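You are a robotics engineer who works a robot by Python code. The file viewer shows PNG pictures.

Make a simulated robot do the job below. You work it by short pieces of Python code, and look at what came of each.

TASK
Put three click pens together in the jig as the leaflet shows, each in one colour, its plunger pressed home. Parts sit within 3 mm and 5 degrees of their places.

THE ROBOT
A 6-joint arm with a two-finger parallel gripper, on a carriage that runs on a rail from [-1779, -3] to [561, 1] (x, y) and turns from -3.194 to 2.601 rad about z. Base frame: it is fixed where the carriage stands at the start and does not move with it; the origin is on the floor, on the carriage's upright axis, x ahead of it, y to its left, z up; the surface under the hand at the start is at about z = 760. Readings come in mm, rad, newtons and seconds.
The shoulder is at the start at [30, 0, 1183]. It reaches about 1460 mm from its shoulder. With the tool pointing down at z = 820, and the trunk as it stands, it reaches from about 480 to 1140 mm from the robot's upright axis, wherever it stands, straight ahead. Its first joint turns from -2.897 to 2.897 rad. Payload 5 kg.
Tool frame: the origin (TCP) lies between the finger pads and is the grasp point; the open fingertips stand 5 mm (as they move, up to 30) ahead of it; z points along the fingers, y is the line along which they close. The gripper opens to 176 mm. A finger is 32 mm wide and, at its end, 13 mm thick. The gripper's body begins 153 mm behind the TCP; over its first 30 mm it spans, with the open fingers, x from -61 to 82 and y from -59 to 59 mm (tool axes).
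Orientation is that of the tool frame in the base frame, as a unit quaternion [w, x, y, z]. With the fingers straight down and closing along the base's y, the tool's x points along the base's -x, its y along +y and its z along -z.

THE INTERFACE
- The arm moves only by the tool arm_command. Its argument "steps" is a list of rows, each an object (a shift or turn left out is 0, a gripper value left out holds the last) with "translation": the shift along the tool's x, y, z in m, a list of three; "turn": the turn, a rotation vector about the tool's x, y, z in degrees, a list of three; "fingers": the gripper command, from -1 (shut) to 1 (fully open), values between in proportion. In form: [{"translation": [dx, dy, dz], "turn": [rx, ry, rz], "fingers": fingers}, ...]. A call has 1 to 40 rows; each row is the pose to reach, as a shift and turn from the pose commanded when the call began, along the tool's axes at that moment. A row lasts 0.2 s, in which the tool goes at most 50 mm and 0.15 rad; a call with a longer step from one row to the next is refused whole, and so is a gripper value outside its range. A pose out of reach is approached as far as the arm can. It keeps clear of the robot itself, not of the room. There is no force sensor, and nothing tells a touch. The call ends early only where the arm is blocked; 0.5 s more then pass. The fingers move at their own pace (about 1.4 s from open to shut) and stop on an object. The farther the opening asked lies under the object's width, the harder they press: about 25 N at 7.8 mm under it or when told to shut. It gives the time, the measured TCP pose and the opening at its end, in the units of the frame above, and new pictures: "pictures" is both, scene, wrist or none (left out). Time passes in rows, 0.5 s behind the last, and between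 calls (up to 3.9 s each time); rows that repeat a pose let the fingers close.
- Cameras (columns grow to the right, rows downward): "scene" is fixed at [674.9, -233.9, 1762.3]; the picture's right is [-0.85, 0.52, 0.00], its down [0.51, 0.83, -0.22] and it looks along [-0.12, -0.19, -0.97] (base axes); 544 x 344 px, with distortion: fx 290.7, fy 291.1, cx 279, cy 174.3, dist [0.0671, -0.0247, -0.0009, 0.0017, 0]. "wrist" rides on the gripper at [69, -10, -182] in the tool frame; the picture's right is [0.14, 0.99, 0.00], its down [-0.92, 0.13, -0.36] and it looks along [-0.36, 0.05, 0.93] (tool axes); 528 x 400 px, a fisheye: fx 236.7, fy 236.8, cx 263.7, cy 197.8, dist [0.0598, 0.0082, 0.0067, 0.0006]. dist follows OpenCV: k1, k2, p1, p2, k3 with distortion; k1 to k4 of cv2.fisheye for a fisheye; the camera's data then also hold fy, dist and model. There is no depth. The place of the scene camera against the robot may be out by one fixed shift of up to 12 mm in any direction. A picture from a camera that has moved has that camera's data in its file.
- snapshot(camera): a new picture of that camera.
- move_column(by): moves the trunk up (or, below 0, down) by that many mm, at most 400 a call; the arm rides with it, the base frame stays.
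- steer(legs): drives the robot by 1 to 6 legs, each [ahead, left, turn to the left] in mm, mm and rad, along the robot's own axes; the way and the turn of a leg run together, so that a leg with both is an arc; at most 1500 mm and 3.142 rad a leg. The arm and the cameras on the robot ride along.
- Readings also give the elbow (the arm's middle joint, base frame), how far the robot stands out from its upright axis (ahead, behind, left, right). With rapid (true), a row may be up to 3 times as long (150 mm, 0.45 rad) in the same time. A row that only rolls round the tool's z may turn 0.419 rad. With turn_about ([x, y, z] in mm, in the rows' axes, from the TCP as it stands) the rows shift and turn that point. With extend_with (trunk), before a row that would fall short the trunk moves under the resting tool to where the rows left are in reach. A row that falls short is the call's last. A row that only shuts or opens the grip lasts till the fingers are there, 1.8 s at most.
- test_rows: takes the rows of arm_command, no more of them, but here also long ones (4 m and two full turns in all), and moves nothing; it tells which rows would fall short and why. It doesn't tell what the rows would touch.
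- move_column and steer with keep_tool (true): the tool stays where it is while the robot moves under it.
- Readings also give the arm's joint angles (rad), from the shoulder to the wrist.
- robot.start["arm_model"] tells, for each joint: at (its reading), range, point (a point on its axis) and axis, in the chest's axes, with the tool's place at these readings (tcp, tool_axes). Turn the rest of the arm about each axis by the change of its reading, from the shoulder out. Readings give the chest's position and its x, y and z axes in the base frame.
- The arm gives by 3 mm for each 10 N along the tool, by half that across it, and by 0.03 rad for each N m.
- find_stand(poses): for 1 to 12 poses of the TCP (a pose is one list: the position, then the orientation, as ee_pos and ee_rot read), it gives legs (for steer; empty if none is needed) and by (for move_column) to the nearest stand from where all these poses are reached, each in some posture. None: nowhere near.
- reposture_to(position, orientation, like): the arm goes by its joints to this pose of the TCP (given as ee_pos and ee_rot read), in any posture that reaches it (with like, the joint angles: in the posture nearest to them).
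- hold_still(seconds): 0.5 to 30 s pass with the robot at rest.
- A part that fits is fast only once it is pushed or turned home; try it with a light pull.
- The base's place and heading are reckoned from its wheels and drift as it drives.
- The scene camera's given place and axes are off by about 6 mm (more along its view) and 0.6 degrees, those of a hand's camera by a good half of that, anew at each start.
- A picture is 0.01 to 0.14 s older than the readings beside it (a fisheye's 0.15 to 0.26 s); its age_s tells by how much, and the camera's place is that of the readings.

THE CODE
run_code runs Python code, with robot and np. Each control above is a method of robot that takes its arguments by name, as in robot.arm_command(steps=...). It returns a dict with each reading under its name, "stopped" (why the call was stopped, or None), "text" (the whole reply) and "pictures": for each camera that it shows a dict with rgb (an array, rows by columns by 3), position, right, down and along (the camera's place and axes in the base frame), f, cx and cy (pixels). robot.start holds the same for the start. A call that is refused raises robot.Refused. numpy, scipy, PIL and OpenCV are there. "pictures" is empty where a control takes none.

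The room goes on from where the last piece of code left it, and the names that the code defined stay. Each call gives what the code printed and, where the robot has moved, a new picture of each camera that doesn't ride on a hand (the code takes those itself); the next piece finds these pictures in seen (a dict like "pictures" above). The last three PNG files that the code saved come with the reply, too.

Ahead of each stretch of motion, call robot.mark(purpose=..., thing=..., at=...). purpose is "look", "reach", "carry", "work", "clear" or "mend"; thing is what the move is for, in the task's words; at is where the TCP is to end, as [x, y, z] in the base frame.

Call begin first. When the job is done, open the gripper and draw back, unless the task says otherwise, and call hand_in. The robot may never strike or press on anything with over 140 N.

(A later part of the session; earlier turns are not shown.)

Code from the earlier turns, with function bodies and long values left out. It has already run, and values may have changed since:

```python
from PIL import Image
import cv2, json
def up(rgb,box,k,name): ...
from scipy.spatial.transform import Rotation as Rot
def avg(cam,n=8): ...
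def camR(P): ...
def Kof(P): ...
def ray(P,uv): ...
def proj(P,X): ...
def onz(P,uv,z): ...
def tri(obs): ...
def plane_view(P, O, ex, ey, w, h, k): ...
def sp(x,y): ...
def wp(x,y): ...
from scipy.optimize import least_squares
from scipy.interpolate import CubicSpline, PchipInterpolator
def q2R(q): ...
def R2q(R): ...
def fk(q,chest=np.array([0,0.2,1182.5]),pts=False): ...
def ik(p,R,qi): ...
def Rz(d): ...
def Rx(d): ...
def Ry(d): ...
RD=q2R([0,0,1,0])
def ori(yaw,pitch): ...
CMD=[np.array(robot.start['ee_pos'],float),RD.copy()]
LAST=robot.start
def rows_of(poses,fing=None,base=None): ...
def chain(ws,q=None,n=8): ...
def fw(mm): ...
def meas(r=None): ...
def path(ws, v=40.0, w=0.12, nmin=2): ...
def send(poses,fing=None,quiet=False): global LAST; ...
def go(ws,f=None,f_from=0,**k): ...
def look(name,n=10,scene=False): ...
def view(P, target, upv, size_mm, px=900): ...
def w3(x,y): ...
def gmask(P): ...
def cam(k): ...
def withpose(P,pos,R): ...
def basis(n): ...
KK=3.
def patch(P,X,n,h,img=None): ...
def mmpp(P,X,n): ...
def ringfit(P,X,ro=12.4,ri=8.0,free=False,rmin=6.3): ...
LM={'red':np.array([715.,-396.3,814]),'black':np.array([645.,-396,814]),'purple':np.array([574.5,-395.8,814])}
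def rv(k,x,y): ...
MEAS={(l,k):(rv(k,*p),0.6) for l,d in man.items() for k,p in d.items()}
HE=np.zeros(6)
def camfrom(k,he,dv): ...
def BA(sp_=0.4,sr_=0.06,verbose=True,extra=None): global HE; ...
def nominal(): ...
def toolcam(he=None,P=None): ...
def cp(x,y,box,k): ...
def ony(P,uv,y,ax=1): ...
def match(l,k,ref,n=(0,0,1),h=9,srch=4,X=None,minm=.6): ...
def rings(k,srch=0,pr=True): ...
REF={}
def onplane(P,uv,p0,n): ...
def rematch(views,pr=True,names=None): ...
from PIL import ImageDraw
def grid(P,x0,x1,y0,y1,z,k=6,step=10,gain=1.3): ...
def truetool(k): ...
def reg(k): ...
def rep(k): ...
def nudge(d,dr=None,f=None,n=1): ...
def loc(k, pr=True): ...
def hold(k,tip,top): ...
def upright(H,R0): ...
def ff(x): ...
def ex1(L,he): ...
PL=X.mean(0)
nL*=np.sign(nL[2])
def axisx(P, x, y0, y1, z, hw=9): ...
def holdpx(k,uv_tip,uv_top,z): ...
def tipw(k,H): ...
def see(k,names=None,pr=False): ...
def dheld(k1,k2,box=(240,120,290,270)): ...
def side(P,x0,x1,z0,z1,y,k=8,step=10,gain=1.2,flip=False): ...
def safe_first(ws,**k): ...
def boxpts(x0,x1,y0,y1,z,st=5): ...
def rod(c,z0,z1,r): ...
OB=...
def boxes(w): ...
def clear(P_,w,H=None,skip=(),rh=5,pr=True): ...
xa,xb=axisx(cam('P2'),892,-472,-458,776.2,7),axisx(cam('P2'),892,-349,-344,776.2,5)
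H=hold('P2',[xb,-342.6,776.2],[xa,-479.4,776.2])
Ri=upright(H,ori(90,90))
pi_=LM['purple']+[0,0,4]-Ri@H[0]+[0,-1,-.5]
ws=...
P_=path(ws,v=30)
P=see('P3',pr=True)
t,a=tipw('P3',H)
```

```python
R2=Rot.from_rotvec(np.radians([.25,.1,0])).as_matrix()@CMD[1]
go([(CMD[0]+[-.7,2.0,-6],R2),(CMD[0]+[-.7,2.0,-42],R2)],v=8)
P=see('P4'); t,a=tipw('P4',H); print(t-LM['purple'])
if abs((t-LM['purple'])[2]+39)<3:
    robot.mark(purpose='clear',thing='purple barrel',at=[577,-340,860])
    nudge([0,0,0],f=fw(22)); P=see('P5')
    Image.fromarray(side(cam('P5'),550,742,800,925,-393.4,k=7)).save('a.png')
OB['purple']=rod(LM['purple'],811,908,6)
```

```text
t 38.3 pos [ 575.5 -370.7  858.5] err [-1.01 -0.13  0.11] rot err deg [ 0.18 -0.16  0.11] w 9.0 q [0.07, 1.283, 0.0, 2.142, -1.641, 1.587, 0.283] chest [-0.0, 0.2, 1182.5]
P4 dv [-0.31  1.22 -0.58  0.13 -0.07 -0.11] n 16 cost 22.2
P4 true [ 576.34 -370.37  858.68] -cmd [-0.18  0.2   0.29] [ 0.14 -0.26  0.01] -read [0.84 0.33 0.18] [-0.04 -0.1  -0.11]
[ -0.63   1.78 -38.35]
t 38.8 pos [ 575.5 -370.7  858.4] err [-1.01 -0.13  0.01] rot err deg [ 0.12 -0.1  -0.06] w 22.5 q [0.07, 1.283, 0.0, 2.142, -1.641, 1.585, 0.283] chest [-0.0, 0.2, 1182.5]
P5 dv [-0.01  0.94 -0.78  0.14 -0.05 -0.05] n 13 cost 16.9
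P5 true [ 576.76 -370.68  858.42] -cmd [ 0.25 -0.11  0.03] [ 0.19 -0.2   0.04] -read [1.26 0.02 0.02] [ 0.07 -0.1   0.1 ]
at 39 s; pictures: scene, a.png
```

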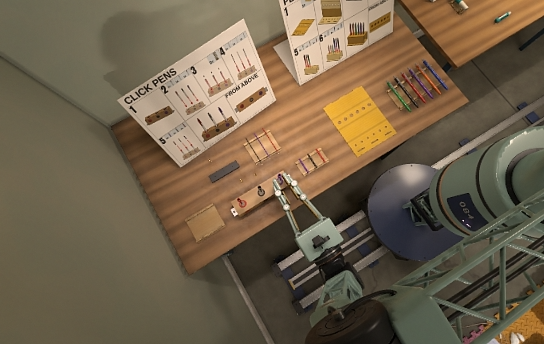

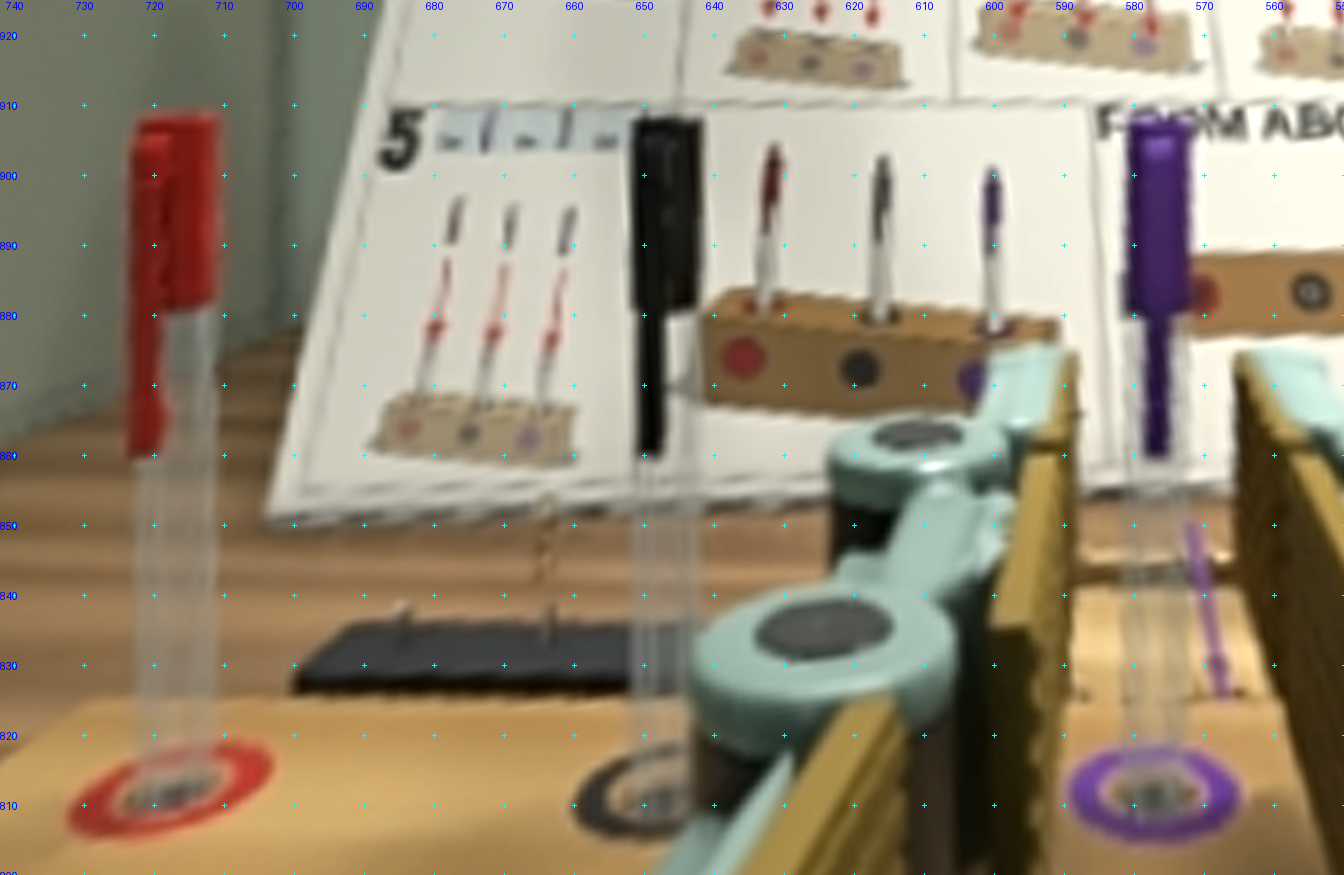

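```python
MEAS.pop(('red','P3'),None)
for m in list(MEAS):
    if m[0]=='red' and m[1] in('K1','K2','P1','P2','K3','K4','K5','P4','P5'): MEAS.pop(m)
for m in [('Bk_top','K2'),('Bp_top','P2')]: MEAS.pop(m,None)
import time; t0=time.time()
sd=BA(.6,.14,extra=ex1); print(time.time()-t0)
for l in ('red','black','purple','ys1','Pp'): print(l,LM[l],sd[l])
print(toolcam()['position'])
SP=[np.array([739.,-597,760]),np.array([683.,-476,760]),np.array([630.,-467,760])]
rows=[]
for s in SP:
    rows.append(np.hstack([np.clip(view(cam(k),s+[0,0,10],[0,0,1],(30,34),300)*1.3,0,255).astype(np.uint8) for k in ('0','B','C','D','K1')]))
Image.fromarray(np.vstack(rows)).save('a.png')
```

```text
HE [ 0.41  0.88  3.04 -0.19 -0.07  0.05] sd [0.29 0.48 0.49 0.09 0.06 0.06] cost 134.57362839817068 398
0 [ 0.05  0.22 -0.15 -0.13  0.04  0.27] n 21 rms 0.13 worst sl2 0.47
A [ 0.55 -0.59  0.93 -0.05 -0.02 -0.26] n 23 rms 0.11 worst Lj3 0.4
B [-0.53  0.12  0.28 -0.04 -0.   -0.14] n 17 rms 0.17 worst plR 0.63
C [-0.16 -0.13  0.67 -0.    0.34  0.05] n 8 rms 0.14 worst plR 0.44
D [-0.56 -0.59  0.7  -0.06  0.13  0.13] n 6 rms 0.09 worst plR 0.22
D2 [ 0.26 -0.09 -0.32 -0.03 -0.06 -0.02] n 5 rms 0.09 worst Bk_top 0.18
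E [-0.51  0.13 -0.41  0.01  0.01 -0.03] n 5 rms 0.1 worst Bp_top 0.25
F [-0.17 -1.72 -0.04  0.41 -0.06 -0.12] n 14 rms 0.17 worst ys1 0.67
G [ 0.36 -0.11  0.55  0.02  0.01 -0.03] n 14 rms 0.08 worst ys1 0.27
G2 [-0.    0.86 -0.27 -0.08  0.03  0.17] n 13 rms 0.06 worst LVE 0.14
G3 [ 0.14  0.28 -0.11  0.02 -0.04  0.01] n 12 rms 0.06 worst Lspr 0.15
K1 [-0.81  0.55 -0.29  0.09  0.03  0.06] n 5 rms 0.16 worst plR 0.34
K2 [ 0.17  0.45 -0.57  0.04 -0.15 -0.07] n 4 rms 0.08 worst plR 0.23
K3 [ 0.38 -0.05  0.02 -0.09 -0.1   0.13] n 12 rms 0.07 worst ys4 0.17
K4 [-0.32  0.17  0.2  -0.06  0.04 -0.33] n 15 rms 0.05 worst sl1 0.14
K5 [ 0.16 -0.34 -0.18  0.08  0.04  0.03] n 16 rms 0.06 worst Lcor 0.18
P1 [ 0.76  0.08  0.21  0.04 -0.03  0.06] n 3 rms 0.12 worst Bp_top 0.29
P2 [ 0.33  0.19 -0.4   0.05 -0.17 -0.03] n 1 rms 0.19 worst plR 0.27
P3 [ 0.17 -0.08  0.36 -0.24  0.01  0.12] n 6 rms 0.07 worst Lj3 0.17
P4 [-0.19  0.14 -0.48  0.1  -0.   -0.12] n 16 rms 0.06 worst sl2 0.14
P5 [-0.17 -0.1  -0.43  0.15 -0.02 -0.03] n 13 rms 0.07 worst ys4 0.14
16.892910480499268
red [ 716.61 -393.93  812.04] [0.33 0.36 0.34]
black [ 646.8  -394.05  812.11] [0.35 0.33 0.33]
purple [ 577.04 -394.17  812.07] [0.38 0.33 0.33]
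ys1 [ 271.39 -373.89  761.85] [0.65 0.52 0.45]
Pp [ 471.65 -403.66  774.39] [1.04 0.76 1.45]
[  66.23   -8.93 -179.82]
at 39 s; pictures: a.png
```

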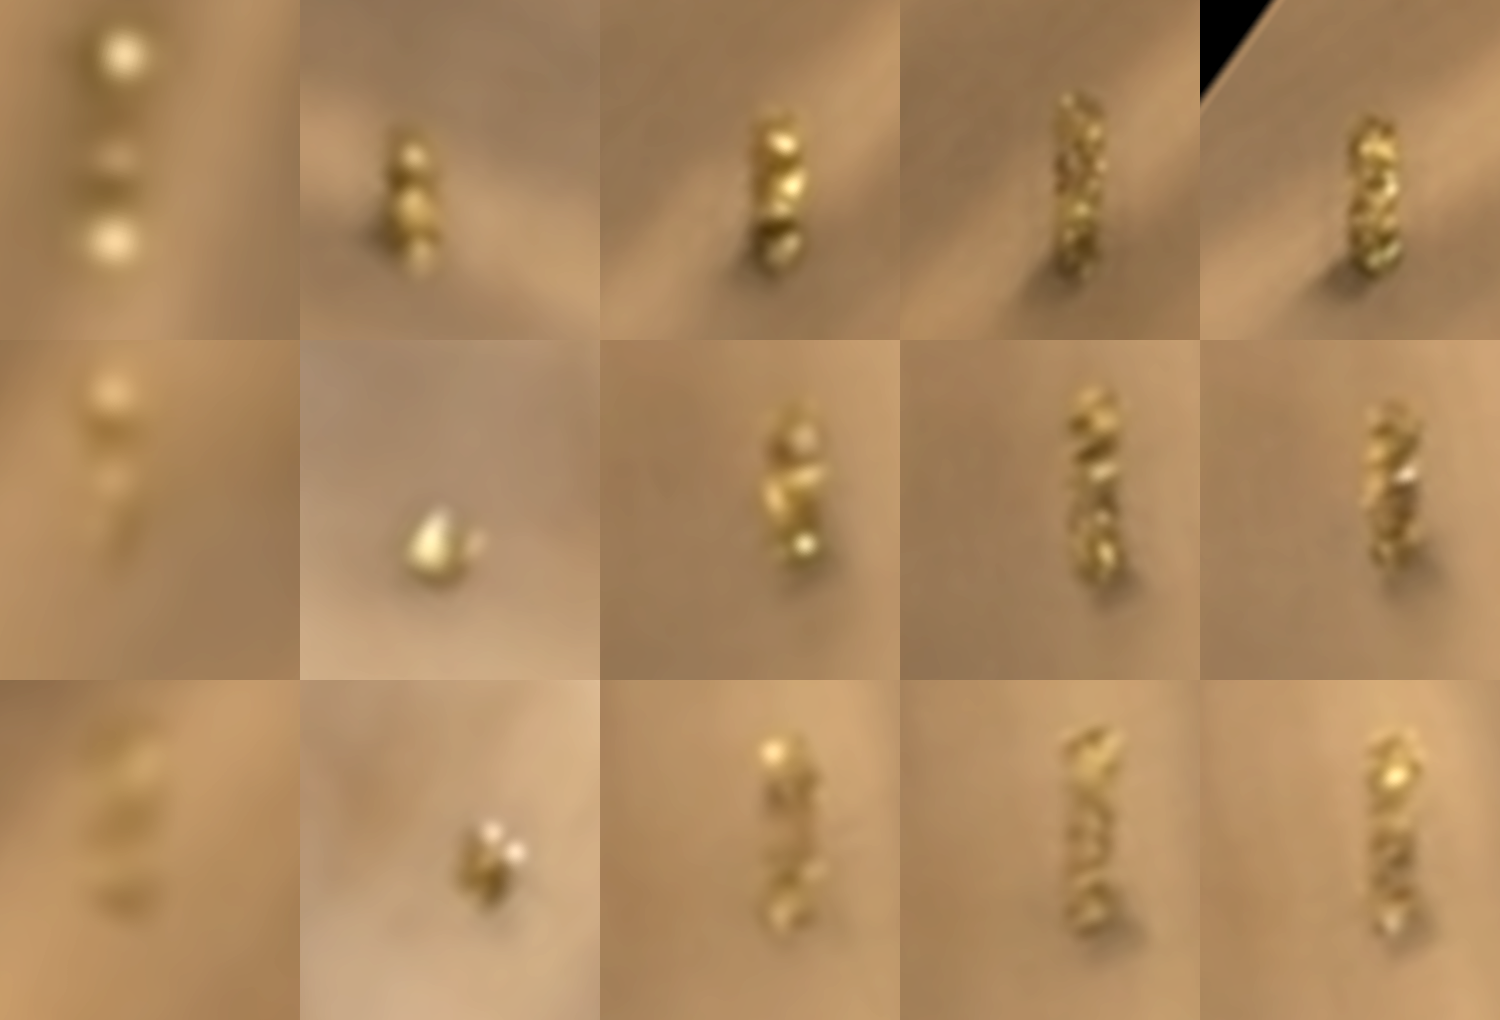

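```python
def unview(P,target,upv,size_mm,px,xy):
    z=np.array(target,float)-P['position']; z/=np.linalg.norm(z); x=np.cross(z,upv); x/=np.linalg.norm(x); y=np.cross(z,x); w,h=size_mm; k=px/w
    return proj(P,np.array(target)+x*(xy[0]/k-w/2)+y*(xy[1]/k-h/2))[0]
col={'0':0,'B':1,'C':2,'D':3,'K1':4}
pk=[{'B':((410,140),(420,258)),'C':((780,122),(776,252)),'D':((1080,108),(1075,265)),'K1':((1375,132),(1373,260))},
{'B':((440,540),(440,558)),'C':((795,418),(798,550)),'D':((1093,402),(1098,570)),'K1':((1392,417),(1393,553))},
{'B':((497,842),(482,888)),'C':((785,748),(788,915)),'D':((1093,742),(1090,922)),'K1':((1393,747),(1392,922))}]
SPR=[]
for i,s in enumerate(SP):
    ob={k:[unview(cam(k),s+[0,0,10],[0,0,1],(30,34),300,(p[0]-300*col[k],p[1]-340*i)) for p in v] for k,v in pk[i].items()}
    f=lambda x: np.concatenate([(proj(cam(k),[[x[0],x[1],x[3]],[x[0],x[1],x[2]]])-np.array(v)).ravel() for k,v in ob.items()])
    r=least_squares(f,[s[0],s[1],761,783]); print(r.x,np.abs(r.fun).max()); SPR.append(r.x)
Image.fromarray(np.hstack([grid(cam(k),500,610,-610,-475,775,4) for k in ('A','B','C','K1')])).save('a.png')
Image.fromarray(np.hstack([grid(cam(k),380,495,-445,-360,775,5) for k in ('A','B','F')])).save('b.png')
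```

```text
[ 740.4  -592.12  759.76  784.63] 0.675051418169005
[ 683.07 -471.6   761.15  785.04] 0.6312713028104326
[ 630.1  -462.88  759.31  783.97] 0.6125297443753652
at 39 s; pictures: a.png, b.png
```

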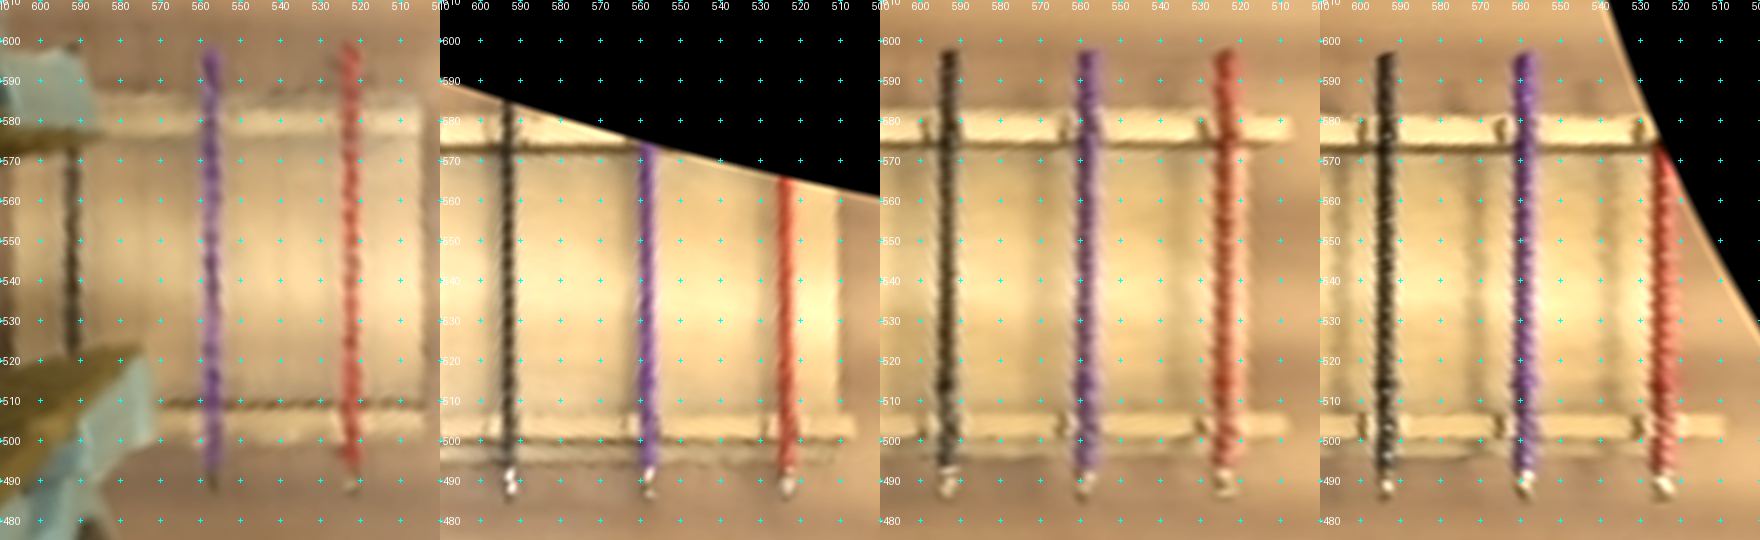

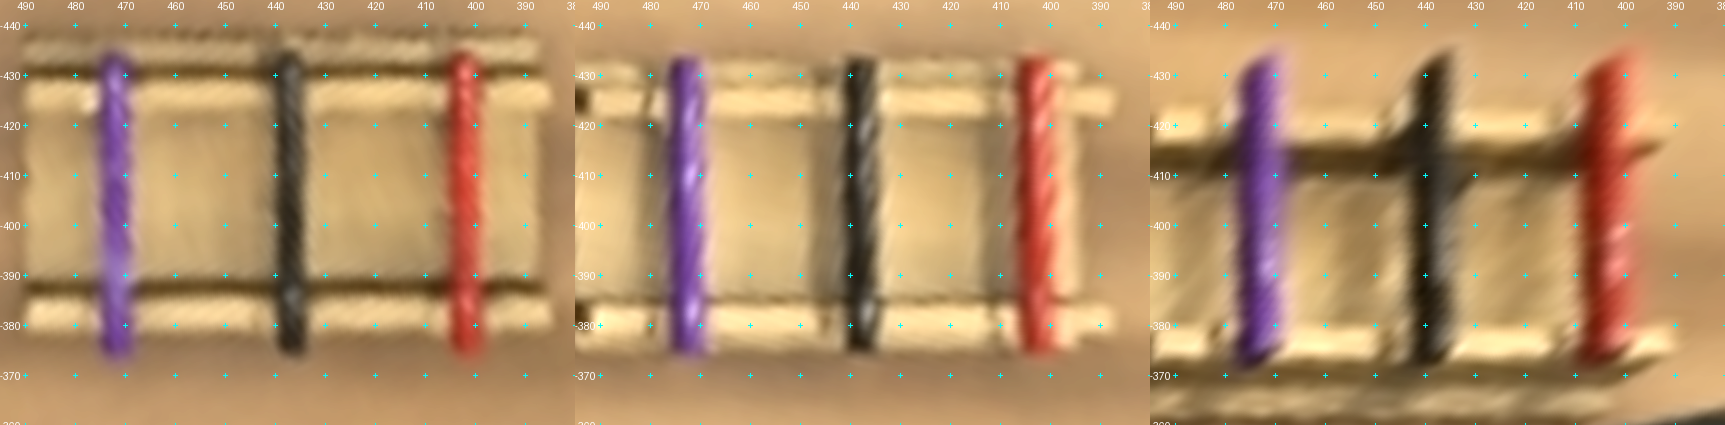

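```python
q=chain([CMD,([577,-335,865],ori(90,88)),([590,-360,1000],ori(30,35)),([630,-474,960],ori(-90,0)),([630,-474,804],ori(-90,0)),([717,-405,950],ori(-90,0))],n=12)
for a in (25,30,45):
  for yi in (-90,-70,-50):
    print('a',a,'yaw ins',yi)
    chain([([717,-405,950],ori(-90,0)),([523,-560,800],ori(-90,min(a,30))),([600,-450,1000],ori(-90,-10)),([717,-370,1010],ori(yi,a-90)),([577,-370,1010],ori(yi,a-90)),([577,-370,950],ori(yi,a-90)),([500,-400,980],ori(-90,0)),([402,-420,800],ori(-90,a))],q=q,n=10)
```

```text
[ 577 -335  865] [ 0.    1.25  0.    2.16 -1.58  1.54  0.28] 0.0 
[ 590 -360 1000] [ 0.35  0.73  0.    1.81 -0.52  1.09 -0.51] 0.0 
[ 630 -474  960] [0.67 0.7  0.   1.82 0.   0.62 0.9 ] 0.0 
[ 630 -474  804] [0.67 0.9  0.   1.83 0.   0.41 0.9 ] 0.0 
[ 717 -405  950] [0.53 0.75 0.   1.74 0.   0.66 1.04] 0.0 
a 25 yaw ins -90
[ 523 -560  800] [0.96 1.02 0.   1.58 0.31 0.92 0.38] 0.0 
[ 600 -450 1000] [ 0.6   0.59  0.    1.98 -0.31  0.5   1.23] 0.0 
[ 717 -370 1010] [ 0.1   0.83  0.    2.01 -1.53  1.13  2.81] 0.0 
[ 577 -370 1010] [ 0.12  0.77  0.    2.33 -1.67  1.13  3.09] 0.0 LIMIT
[ 577 -370  950] [ 0.12  0.88  0.    2.31 -1.72  1.14  3.19] 0.0 LIMIT
[ 500 -400  980] [0.71 0.54 0.   2.15 0.   0.45 0.87] 0.0 
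[ 402 -420  800] [0.99 0.89 0.   2.05 0.42 0.61 0.19] 0.0 
a 25 yaw ins -70
[ 523 -560  800] [0.96 1.02 0.   1.58 0.31 0.92 0.38] 0.0 
[ 600 -450 1000] [ 0.6   0.59  0.    1.98 -0.31  0.5   1.23] 0.0 
[ 717 -370 1010] [ 0.15  0.78  0.    2.24 -2.01  1.08  3.02] 0.0 LIMIT
[ 577 -370 1010] [ 0.19  0.76  0.    2.54 -2.17  1.22  3.28] 0.0 LIMIT
[ 577 -370  950] [ 0.19  0.89  0.    2.52 -2.2   1.28  3.38] 0.0 LIMIT
[ 500 -400  980] [0.71 0.54 0.   2.15 0.   0.45 0.87] 0.0 
[ 402 -420  800] [0.99 0.89 0.   2.05 0.42 0.61 0.19] 0.0 
a 25 yaw ins -50
[ 523 -560  800] [0.96 1.02 0.   1.58 0.31 0.92 0.38] 0.0 
[ 600 -450 1000] [ 0.6   0.59  0.    1.98 -0.31  0.5   1.23] 0.0 
[ 717 -370 1010] [ 0.27  0.76  0.    2.41 -2.55  1.16  3.16] 0.0 LIMIT
[ 577 -370 1010] [ 0.38  0.79  0.    2.69 -2.69  1.43  3.3 ] 0.0 LIMIT
[ 577 -370  950] [ 0.38  0.94  0.    2.67 -2.69  1.55  3.36] 0.0 LIMIT
[ 500 -400  980] [0.71 0.54 0.   2.15 0.   0.45 0.87] 0.0 
[ 402 -420  800] [0.99 0.89 0.   2.05 0.42 0.61 0.19] 0.0 
a 30 yaw ins -90
[ 523 -560  800] [0.97 1.06 0.   1.52 0.33 1.04 0.36] 0.0 
[ 600 -450 1000] [ 0.6   0.59  0.    1.98 -0.31  0.5   1.23] 0.0 
[ 717 -370 1010] [ 0.12  0.79  0.    2.01 -1.49  1.04  2.75] 0.0 
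[ 577 -370 1010] [ 0.15  0.72  0.    2.32 -1.66  1.04  3.03] 0.0 LIMIT
[ 577 -370  950] [ 0.15  0.83  0.    2.32 -1.72  1.05  3.15] 0.0 LIMIT
[ 500 -400  980] [0.71 0.54 0.   2.15 0.   0.45 0.87] 0.0 
[ 402 -420  800] [1.01 0.93 0.   1.99 0.42 0.72 0.18] 0.0 
a 30 yaw ins -70
[ 523 -560  800] [0.97 1.06 0.   1.52 0.33 1.04 0.36] 0.0 
[ 600 -450 1000] [ 0.6   0.59  0.    1.98 -0.31  0.5   1.23] 0.0 
[ 717 -370 1010] [ 0.17  0.74  0.    2.23 -1.99  0.97  2.96] 0.0 
[ 577 -370 1010] [ 0.22  0.7   0.    2.52 -2.18  1.09  3.22] 0.0 LIMIT
[ 577 -370  950] [ 0.22  0.83  0.    2.51 -2.22  1.16  3.33] 0.0 LIMIT
[ 500 -400  980] [0.71 0.54 0.   2.15 0.   0.45 0.87] 0.0 
[ 402 -420  800] [1.01 0.93 0.   1.99 0.42 0.72 0.18] 0.0 
a 30 yaw ins -50
[ 523 -560  800] [0.97 1.06 0.   1.52 0.33 1.04 0.36] 0.0 
[ 600 -450 1000] [ 0.6   0.59  0.    1.98 -0.31  0.5   1.23] 0.0 
[ 717 -370 1010] [ 0.29  0.71  0.    2.39 -2.54  1.01  3.11] 0.0 LIMIT
[ 577 -370 1010] [ 0.39  0.71  0.    2.67 -2.71  1.26  3.26] 0.0 LIMIT
[ 577 -370  950] [ 0.39  0.86  0.    2.66 -2.72  1.39  3.32] 0.0 LIMIT
[ 500 -400  980] [0.71 0.54 0.   2.15 0.   0.45 0.87] 0.0 
[ 402 -420  800] [1.01 0.93 0.   1.99 0.42 0.72 0.18] 0.0 
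a 45 yaw ins -90
[ 523 -560  800] [0.97 1.06 0.   1.52 0.33 1.04 0.36] 0.0 
[ 600 -450 1000] [ 0.6   0.59  0.    1.98 -0.31  0.5   1.23] 0.0 
[ 717 -370 1010] [ 0.19  0.7   0.    1.99 -1.31  0.8   2.5 ] 0.0 
[ 577 -370 1010] [ 0.24  0.6   0.    2.29 -1.56  0.76  2.79] 0.0 
[ 577 -370  950] [ 0.24  0.71  0.    2.3  -1.68  0.76  2.96] 0.0 
[ 500 -400  980] [0.71 0.54 0.   2.15 0.   0.45 0.87] 0.0 
[ 402 -420  800] [1.05 1.03 0.   1.83 0.42 1.03 0.16] 0.0 
a 45 yaw ins -70
[ 523 -560  800] [0.97 1.06 0.   1.52 0.33 1.04 0.36] 0.0 
[ 600 -450 1000] [ 0.6   0.59  0.    1.98 -0.31  0.5   1.23] 0.0 
[ 717 -370 1010] [ 0.24  0.64  0.    2.16 -1.8   0.65  2.67] 0.0 
[ 577 -370 1010] [ 0.31  0.57  0.    2.45 -2.12  0.71  2.99] 0.0 
[ 577 -370  950] [ 0.31  0.69  0.    2.46 -2.23  0.79  3.15] 0.0 LIMIT
[ 500 -400  980] [0.71 0.54 0.   2.15 0.   0.45 0.87] 0.0 
[ 402 -420  800] [1.05 1.03 0.   1.83 0.42 1.03 0.16] 0.0 
a 45 yaw ins -50
[ 523 -560  800] [0.97 1.06 0.   1.52 0.33 1.04 0.36] 0.0 
[ 600 -450 1000] [ 0.6   0.59  0.    1.98 -0.31  0.5   1.23] 0.0 
[ 717 -370 1010] [ 0.34  0.61  0.    2.28 -2.43  0.58  2.91] 0.0 
[ 577 -370 1010] [ 0.45  0.55  0.    2.56 -2.7   0.75  3.12] 0.0 LIMIT
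[ 577 -370  950] [ 0.45  0.68  0.    2.57 -2.76  0.89  3.2 ] 0.0 LIMIT
[ 500 -400  980] [0.71 0.54 0.   2.15 0.   0.45 0.87] 0.0 
[ 402 -420  800] [1.05 1.03 0.   1.83 0.42 1.03 0.16] 0.0
at 39 s; pictures: none, as the robot has not moved
```

```python
r=least_squares(lambda x: ff(np.r_[HE,x]),[15,25,-70,2,15,5]); print(r.x); ZT=r.x[1]
def yp(R):
    y=R[:,1]; yaw=np.degrees(np.arctan2(-y[0],y[1])); M=(Rz(yaw)@RD).T@R; return np.array([yaw,np.degrees(np.arctan2(M[0,2],M[2,2]))])
def path(ws,v=32.,w=0.125,nmin=2):
    ps=np.array([CMD[0]]+[np.array(a[0],float) for a in ws]); Rs=[CMD[1]]+[a[1] for a in ws]
    an=np.array([yp(R) for R in Rs]); an[:,0]=np.degrees(np.unwrap(np.radians(an[:,0])))
    res=np.array([Rot.from_matrix(ori(*a).T@R).as_rotvec() for a,R in zip(an,Rs)])
    d=[max(np.linalg.norm(ps[i+1]-ps[i])/(ws[i][2] if len(ws[i])>2 else v),np.radians(np.linalg.norm(an[i+1]-an[i]))/w,1e-3) for i in range(len(ws))]
    T=np.r_[0,np.cumsum(d)]; Y=np.c_[ps,an,res]
    F_=PchipInterpolator(T,Y) if len(ws)>1 else (lambda t: Y[0]+(Y[1]-Y[0])*t/T[-1])
    n=max(nmin,int(np.ceil(T[-1]*1.1)))
    while True:
        u=np.linspace(0,1,n+1); ramp=min(.3,2.0/n); g=np.linspace(0,1,401)
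        vel=np.minimum(1,np.minimum(g+.2*ramp,1-g+.1*ramp)/ramp); s=np.r_[0,np.cumsum((vel[1:]+vel[:-1])/2)]; s/=s[-1]
        out=[]
        for t in np.interp(u,g,s)*T[-1]:
            y=np.array(F_(t)); out.append((y[:3],ori(*y[3:5])@Rot.from_rotvec(y[5:]).as_matrix()))
        if all(np.linalg.norm(out[i+1][0]-out[i][0])<49 and Rot.from_matrix(out[i][1].T@out[i+1][1]).magnitude()<.148 for i in range(n)): return out[1:]
        n+=1
for i,s in enumerate(SPR): OB['sp%d'%i]=rod(s[:2],761,785,2.5)
OB['refills']=boxpts(505,610,-600,-486,777); OB['plungers']=boxpts(385,492,-436,-374,778)
RS=ori(-90,0)
s=SPR[2]
ws=[(CMD[0]+[0,28,3],CMD[1],14),([572,-335,915],ori(50,60)),([580,-385,975],ori(-25,15)),([612,-458,950],ori(-78,0)),([s[0],s[1]-11,885],RS),([s[0],s[1]-10,832],RS,22)]
P_=path(ws); clear(P_,22); print(robot.test_rows(steps=rows_of(P_))['text'])
clear(P_[2:],22)
q=np.array(LAST['joint angles'])
for p,R in P_[::3]:
    q,e=ik(p,R,q); print(p,q)
```

```text
[ 15.31  27.96 -63.75   2.72  15.34   1.95]
39 rows; clearances {'jig': (25.3, 0, 'box1'), 'table': (42.0, 38, 'box0'), 'black': (32.6, 0, 'box1'), 'purple': (0.0, 0, 'box0'), 'sp1': (29.8, 38, 'box0'), 'sp2': (17.0, 38, 'box0'), 'refills': (25.0, 38, 'box0')}
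would fall short: row 36, 37, 38, 39 (row 36: joint 4 at its end (1 is at the shoulder); short by 8.0 mm and 1.99 rad; another posture of the arm reaches the last pose; with extend_with the robot looks for a place from which the rows are in reach)
37 rows; clearances {'jig': (33.8, 36, 'box1'), 'table': (42.0, 36, 'box0'), 'black': (37.8, 29, 'box0'), 'purple': (10.2, 6, 'box0'), 'sp1': (29.8, 36, 'box0'), 'sp2': (17.0, 36, 'box0'), 'refills': (25.0, 36, 'box0')}
[ 576.51 -363.51  858.58] [ 0.06  1.28  0.    2.14 -1.63  1.58  0.28]
[ 576.27 -340.43  865.16] [ 0.01  1.26  0.    2.14 -1.57  1.55  0.26]
[ 574.09 -336.53  886.43] [ 0.04  1.11  0.    2.06 -1.33  1.35  0.03]
[ 572.11 -335.05  910.62] [ 0.13  0.98  0.    1.92 -0.98  1.22 -0.23]
[ 572.25 -337.03  928.08] [ 0.23  0.91  0.    1.82 -0.72  1.19 -0.34]
[ 573.31 -344.98  945.75] [ 0.34  0.84  0.    1.77 -0.49  1.15 -0.37]
[ 575.12 -357.3   961.32] [ 0.45  0.78  0.    1.77 -0.3   1.08 -0.34]
[ 577.59 -372.23  971.96] [ 0.54  0.72  0.    1.8  -0.15  0.97 -0.24]
[ 580.76 -388.32  974.9 ] [ 0.6   0.68  0.    1.85 -0.03  0.85 -0.08]
[ 588.66 -412.42  971.02] [0.65 0.66 0.   1.89 0.03 0.7  0.15]
[ 601.52 -440.93  960.91] [0.66 0.67 0.   1.91 0.02 0.59 0.48]
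[ 619.95 -465.88  931.07] [0.67 0.72 0.   1.86 0.   0.56 0.8 ]
[ 630.1  -473.71  853.01] [0.67 0.83 0.   1.84 0.   0.47 0.9 ]
at 39 s; pictures: scene
```

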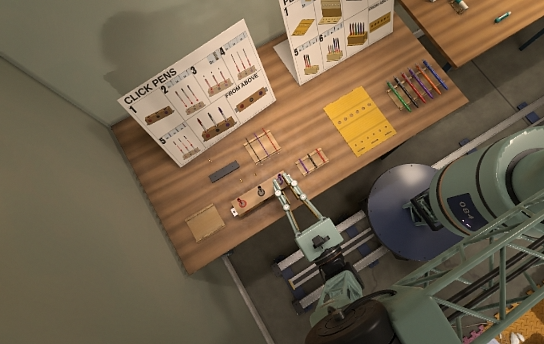

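```python
def rows_of(poses,fing=None,base=None):
    p0,R0=base or CMD; rows=[]; prev=np.zeros(3)
    for i,(p,R) in enumerate(poses):
        rv=Rot.from_matrix(R0.T@R).as_rotvec(); m=np.linalg.norm(rv)
        if m>1:
            alt=rv*(1-2*np.pi/m)
            if np.linalg.norm(alt-prev)<np.linalg.norm(rv-prev): rv=alt
        prev=rv
        r={'translation':[float(v) for v in R0.T@(p-p0)/1000],'turn':[float(v) for v in np.degrees(rv)]}
        if fing is not None and fing[i] is not None: r['fingers']=float(fing[i])
        rows.append(r)
    return rows
def boxes(w): return [((-16,-w/2-15,5),(16,w/2+15,28.5)),((-22,-w/2-30,-75),(22,w/2+30,5)),((-22,-60,-153),(22,60,-75)),((-65,-65,-260),(95,65,-153)),((-62,-62,-395),(62,62,-260))]
ws=[(CMD[0]+[0,32,3],CMD[1],16),([570,-322,920],ori(48,58)),([580,-385,975],ori(-25,15)),([612,-458,950],ori(-76,0)),([s[0],s[1]-11,885],RS),([s[0],s[1]-10,830],RS,24)]
P_=path(ws,w=.14); clear(P_[2:],22); t=robot.test_rows(steps=rows_of(P_))['text']; print(t)
if 'every row' in t:
    robot.mark(purpose='reach',thing='spring',at=[630,-473,803])
    send(P_,[None]*6+[fw(16)]*(len(P_)-6))
    P=see('S1',pr=True); up(P['rgb'],(0,0,528,400),3,'a.png')
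```

```text
38 rows; clearances {'jig': (32.9, 37, 'box1'), 'table': (41.5, 37, 'box0'), 'black': (38.3, 29, 'box0'), 'purple': (19.4, 0, 'box0'), 'sp1': (29.5, 37, 'box0'), 'sp2': (16.5, 37, 'box0'), 'refills': (24.5, 37, 'box0')}
every row is in reach
t 47.5 pos [ 629.9 -471.1  829. ] err [-0.2   1.78 -1.  ] rot err deg [0.24 0.08 0.16] w 16.7 q [0.667, 0.866, 0.0, 1.838, 0.007, 0.442, 0.894] chest [-0.1, 0.3, 1182.5]
S1 red [-0.1  -0.68  0.55] 19.5
S1 black [-0.57 -0.44  0.59] 22.3
S1 purple [-1.51 -0.6   0.92] 14.9
S1 dv [ 0.8   0.04 -0.51 -0.   -0.13  0.11] n 1 cost 8.0
S1 true [ 629.9  -471.51  829.62] -cmd [-0.2   1.37 -0.38] [0.28 0.   0.26] -read [ 0.   -0.41  0.62] [ 0.03 -0.08  0.1 ]
at 47 s; pictures: scene, a.png
```

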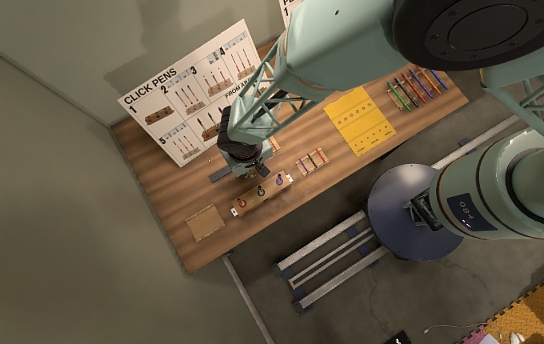

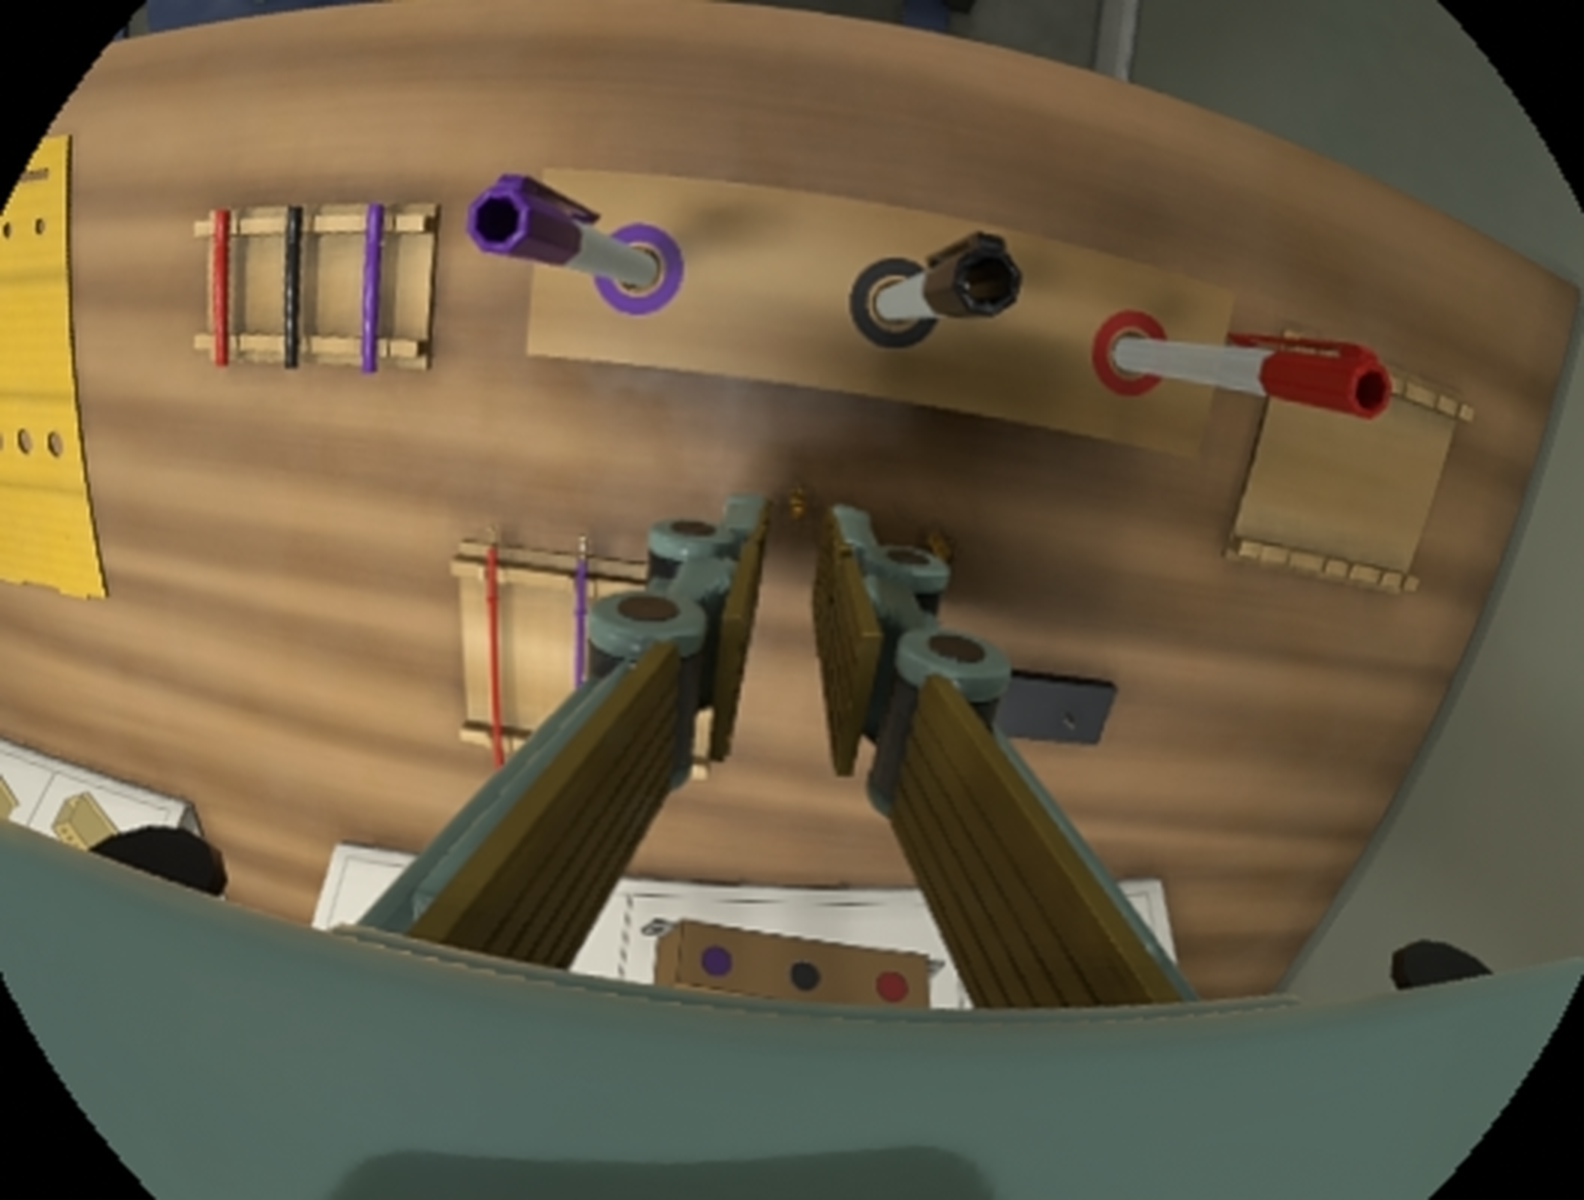

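```python
def excl(P,X0,extra=None):
    m=np.ones((400,528),np.uint8)
    for c in ('red','black','purple'):
        for (z0,z1,r,dy) in ((812,909,6.0,0),(858,909,4,6.5)):
            pts=proj(P,rod(LM[c]+[0,dy,0],z0,z1,r)); cv2.fillConvexPoly(m,cv2.convexHull((pts*16).astype(np.int32)),0,shift=4)
    return cv2.erode(m,np.ones((3,3),np.uint8))
from scipy.special import erf
def ringfit2(P,X,ro=12.1,ri=7.8):
    n=[0,0,1]; h=17; im,m=patch(P,X,n,h); g=np.arange(-int(h*KK),int(h*KK)+1)/KK; u,v=np.meshgrid(g,g)
    m&=patch(dict(P,mask=excl(P,X)),X,n,h)[1]
    ex,ey=basis(n); p=proj(P,[X,X+ex,X+ey]); Ji=np.linalg.inv(np.array([p[1]-p[0],p[2]-p[0]]).T)
    def f(x,sel):
        du,dv=(u-x[0])[sel],(v-x[1])[sel]; r=np.hypot(du,dv); s=x[2]*np.linalg.norm(np.c_[du/r,dv/r]@Ji,axis=1)
        t=.5*(erf((ro+x[3]-r)/s/1.414)-erf((ri-x[3]-r)/s/1.414)); U,V=u[sel]/12,v[sel]/12
        M=np.c_[t,np.ones_like(t),U,V,t*U,t*V]; y=im[sel]; c=np.linalg.lstsq(M,y,rcond=None)[0]; return np.r_[(M@c-y).ravel(),x[3]*100]
    x=np.array([0,0,.7,0])
    for it in range(3):
        rr=np.hypot(u-x[0],v-x[1]); sel=m&(rr<15.5)&(rr>(7 if it==0 else 8.5)); sel[1::2]=False; sel[:,1::2]=False
        if sel.sum()<450: return None
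        r=least_squares(f,x,args=(sel,),loss='soft_l1',f_scale=6); x=r.x
    return proj(P,X+np.array([x[0],x[1],0]))[0],x,np.sqrt(np.mean(r.fun**2)),sel.sum()
def rings(k,pr=True):
    for c in ('red','black','purple'):
        o=ringfit2(cam(k),LM[c])
        if o is not None and o[2]<9 and np.abs(o[1][:2]).max()<4: MEAS[(c,k)]=(o[0],.15 if o[3]>700 else .25)
        if pr and o is not None: print(k,c,o[1],round(o[2],1),o[3])
rings('S1')
for l,uv in [('Ldk',(804,975)),('Ldr',(891,986)),('Ldp',(716,961))]: print(l,proj(cam('S1'),LM[l]),w3(*uv),match(l,'S1','A',nL,9))
loc('S1')
def top(P,c,z,h=12,k=16,gain=1.5,cross=None):
    im=Image.fromarray(np.clip(plane_view(P,[c[0]+h,c[1]-h,z],[-1,0,0],[0,1,0],2*h,2*h,k)*gain,0,255).astype(np.uint8)); d=ImageDraw.Draw(im)
    for a in range(-h,h+1,2):
        for b in range(-h,h+1,2): d.point([((h-a)*k,(h+b)*k)],fill=(0,255,255))
    d.line([h*k-4,h*k,h*k+4,h*k],fill=(0,255,0)); d.line([h*k,h*k-4,h*k,h*k+4],fill=(0,255,0))
    return np.array(im)
Image.fromarray(np.hstack([top(cam('S1'),LM[c],908.3,k=20) for c in ('red','black','purple')])).save('a.png')
Image.fromarray(grid(cam('S1'),385,495,-445,-362,774,12)).save('b.png')
Image.fromarray(np.hstack([top(cam('S1'),SPR[2],z,k=20,gain=2.2) for z in (761,785)])).save('c.png')
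```

```text
S1 red [ 0.94 -0.57  0.58  0.25] 6.3 872
S1 black [ 0.3  -0.6   0.54  0.2 ] 5.4 812
S1 purple [-0.02 -0.68  0.71  0.22] 8.9 859
Ldk [[268.24 321.45]] (267.6666666666667, 324.6666666666667) None
Ldr [[297.21 324.76]] (296.6666666666667, 328.3333333333333) None
Ldp [[237.87 320.21]] (238.33333333333334, 320.0) None
S1 dv [ 0.95  0.71 -1.33 -0.01 -0.02  0.14] n 4 cost 20.1
S1 true [ 629.75 -470.88  828.79] -cmd [-0.35  2.   -1.21] [0.27 0.11 0.3 ] -read [-0.15  0.22 -0.21] [0.02 0.03 0.13]
at 47 s; pictures: a.png, b.png, c.png
```

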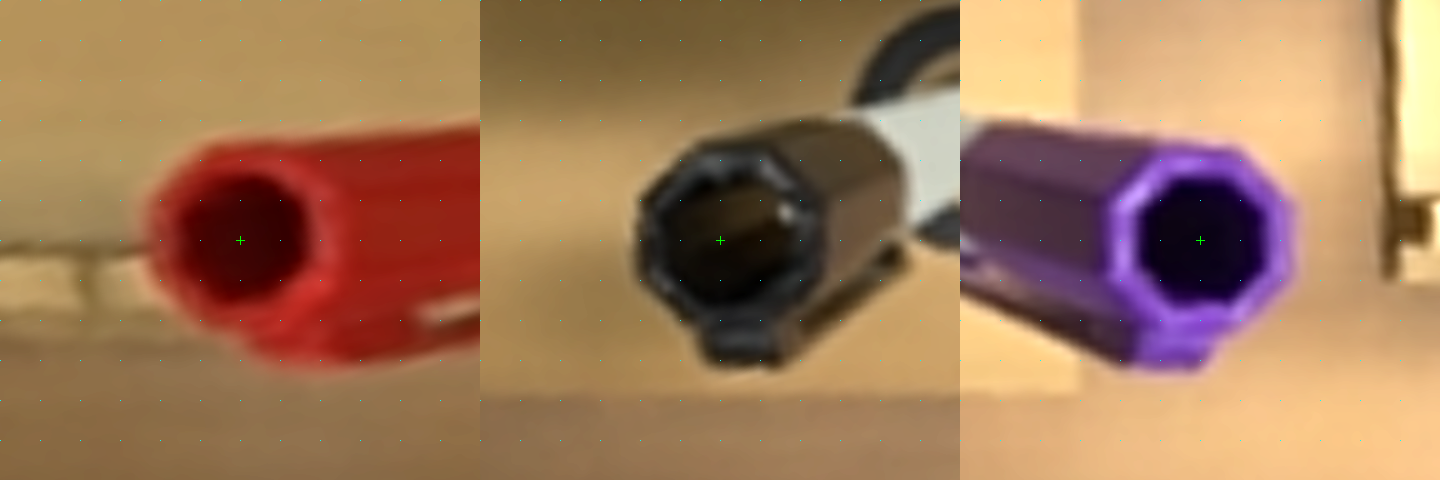

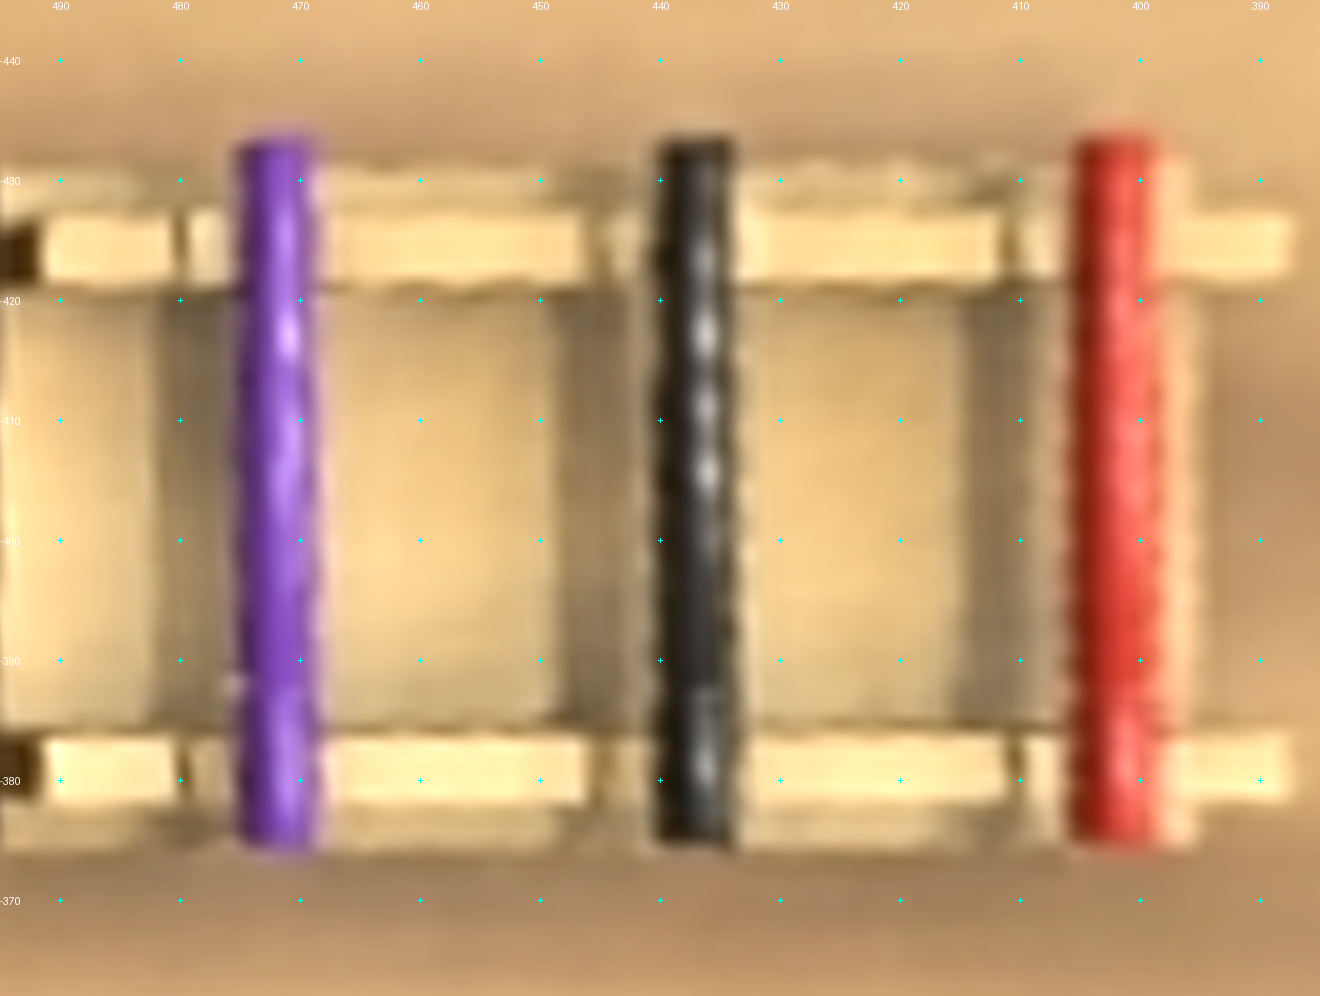

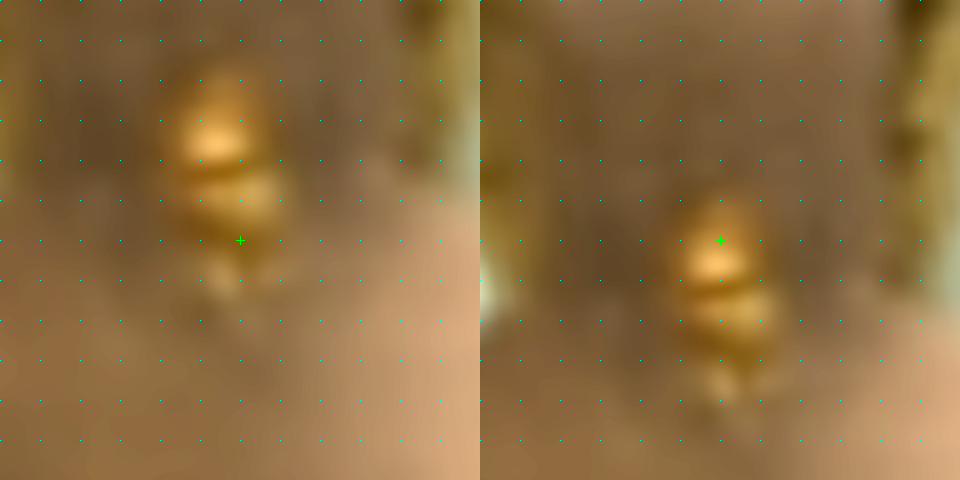

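```python
for l,uv in [('Ldk',(804,975)),('Ldr',(891,986))]:
    LM[l]=onplane(cam('S1'),w3(*uv),PL,nL); REF[l]=('S1',nL,9,.3)
REF['Ldp']=('A',nL,9,.3)
def gotrue(k,p,v=12,f=None,R=None,via=None):
    pt,Rt=truetool(k); d=np.array(p)-pt; R=CMD[1] if R is None else R
    return go([(CMD[0]+d*[1,1,.5 if via is None else via],R),(CMD[0]+d,R)],v=v,f=f)
gotrue('S1',[630.3,-472.6,803],v=10)
P=see('S2',pr=True)
Image.fromarray(np.hstack([top(cam('S2'),SPR[2],z,k=20,gain=2.5,h=14) for z in (761,785)])).save('c.png'); up(P['rgb'],(235,140,295,200),14,'a.png')
```

```text
t 48.4 pos [ 631.9 -474.4  802.5] err [ 1.25  0.2  -1.71] rot err deg [0.32 0.16 0.16] w 16.7 q [0.668, 0.904, 0.0, 1.826, 0.007, 0.417, 0.892] chest [0.1, 0.1, 1182.5]
S2 red [-0.14 -0.42  0.57  0.16] 4.6 895
S2 black [-0.19 -0.33  0.51  0.12] 7.5 848
S2 purple [ 0.01 -0.26  0.76  0.14] 9.3 888
S2 dv [ 0.18  0.29 -0.25  0.02 -0.02  0.03] n 2 cost 5.5
S2 true [ 631.67 -473.22  803.76] -cmd [ 1.03  1.39 -0.45] [0.45 0.15 0.22] -read [-0.23  1.18  1.26] [ 0.13 -0.01  0.05]
at 48 s; pictures: scene, c.png, a.png
```

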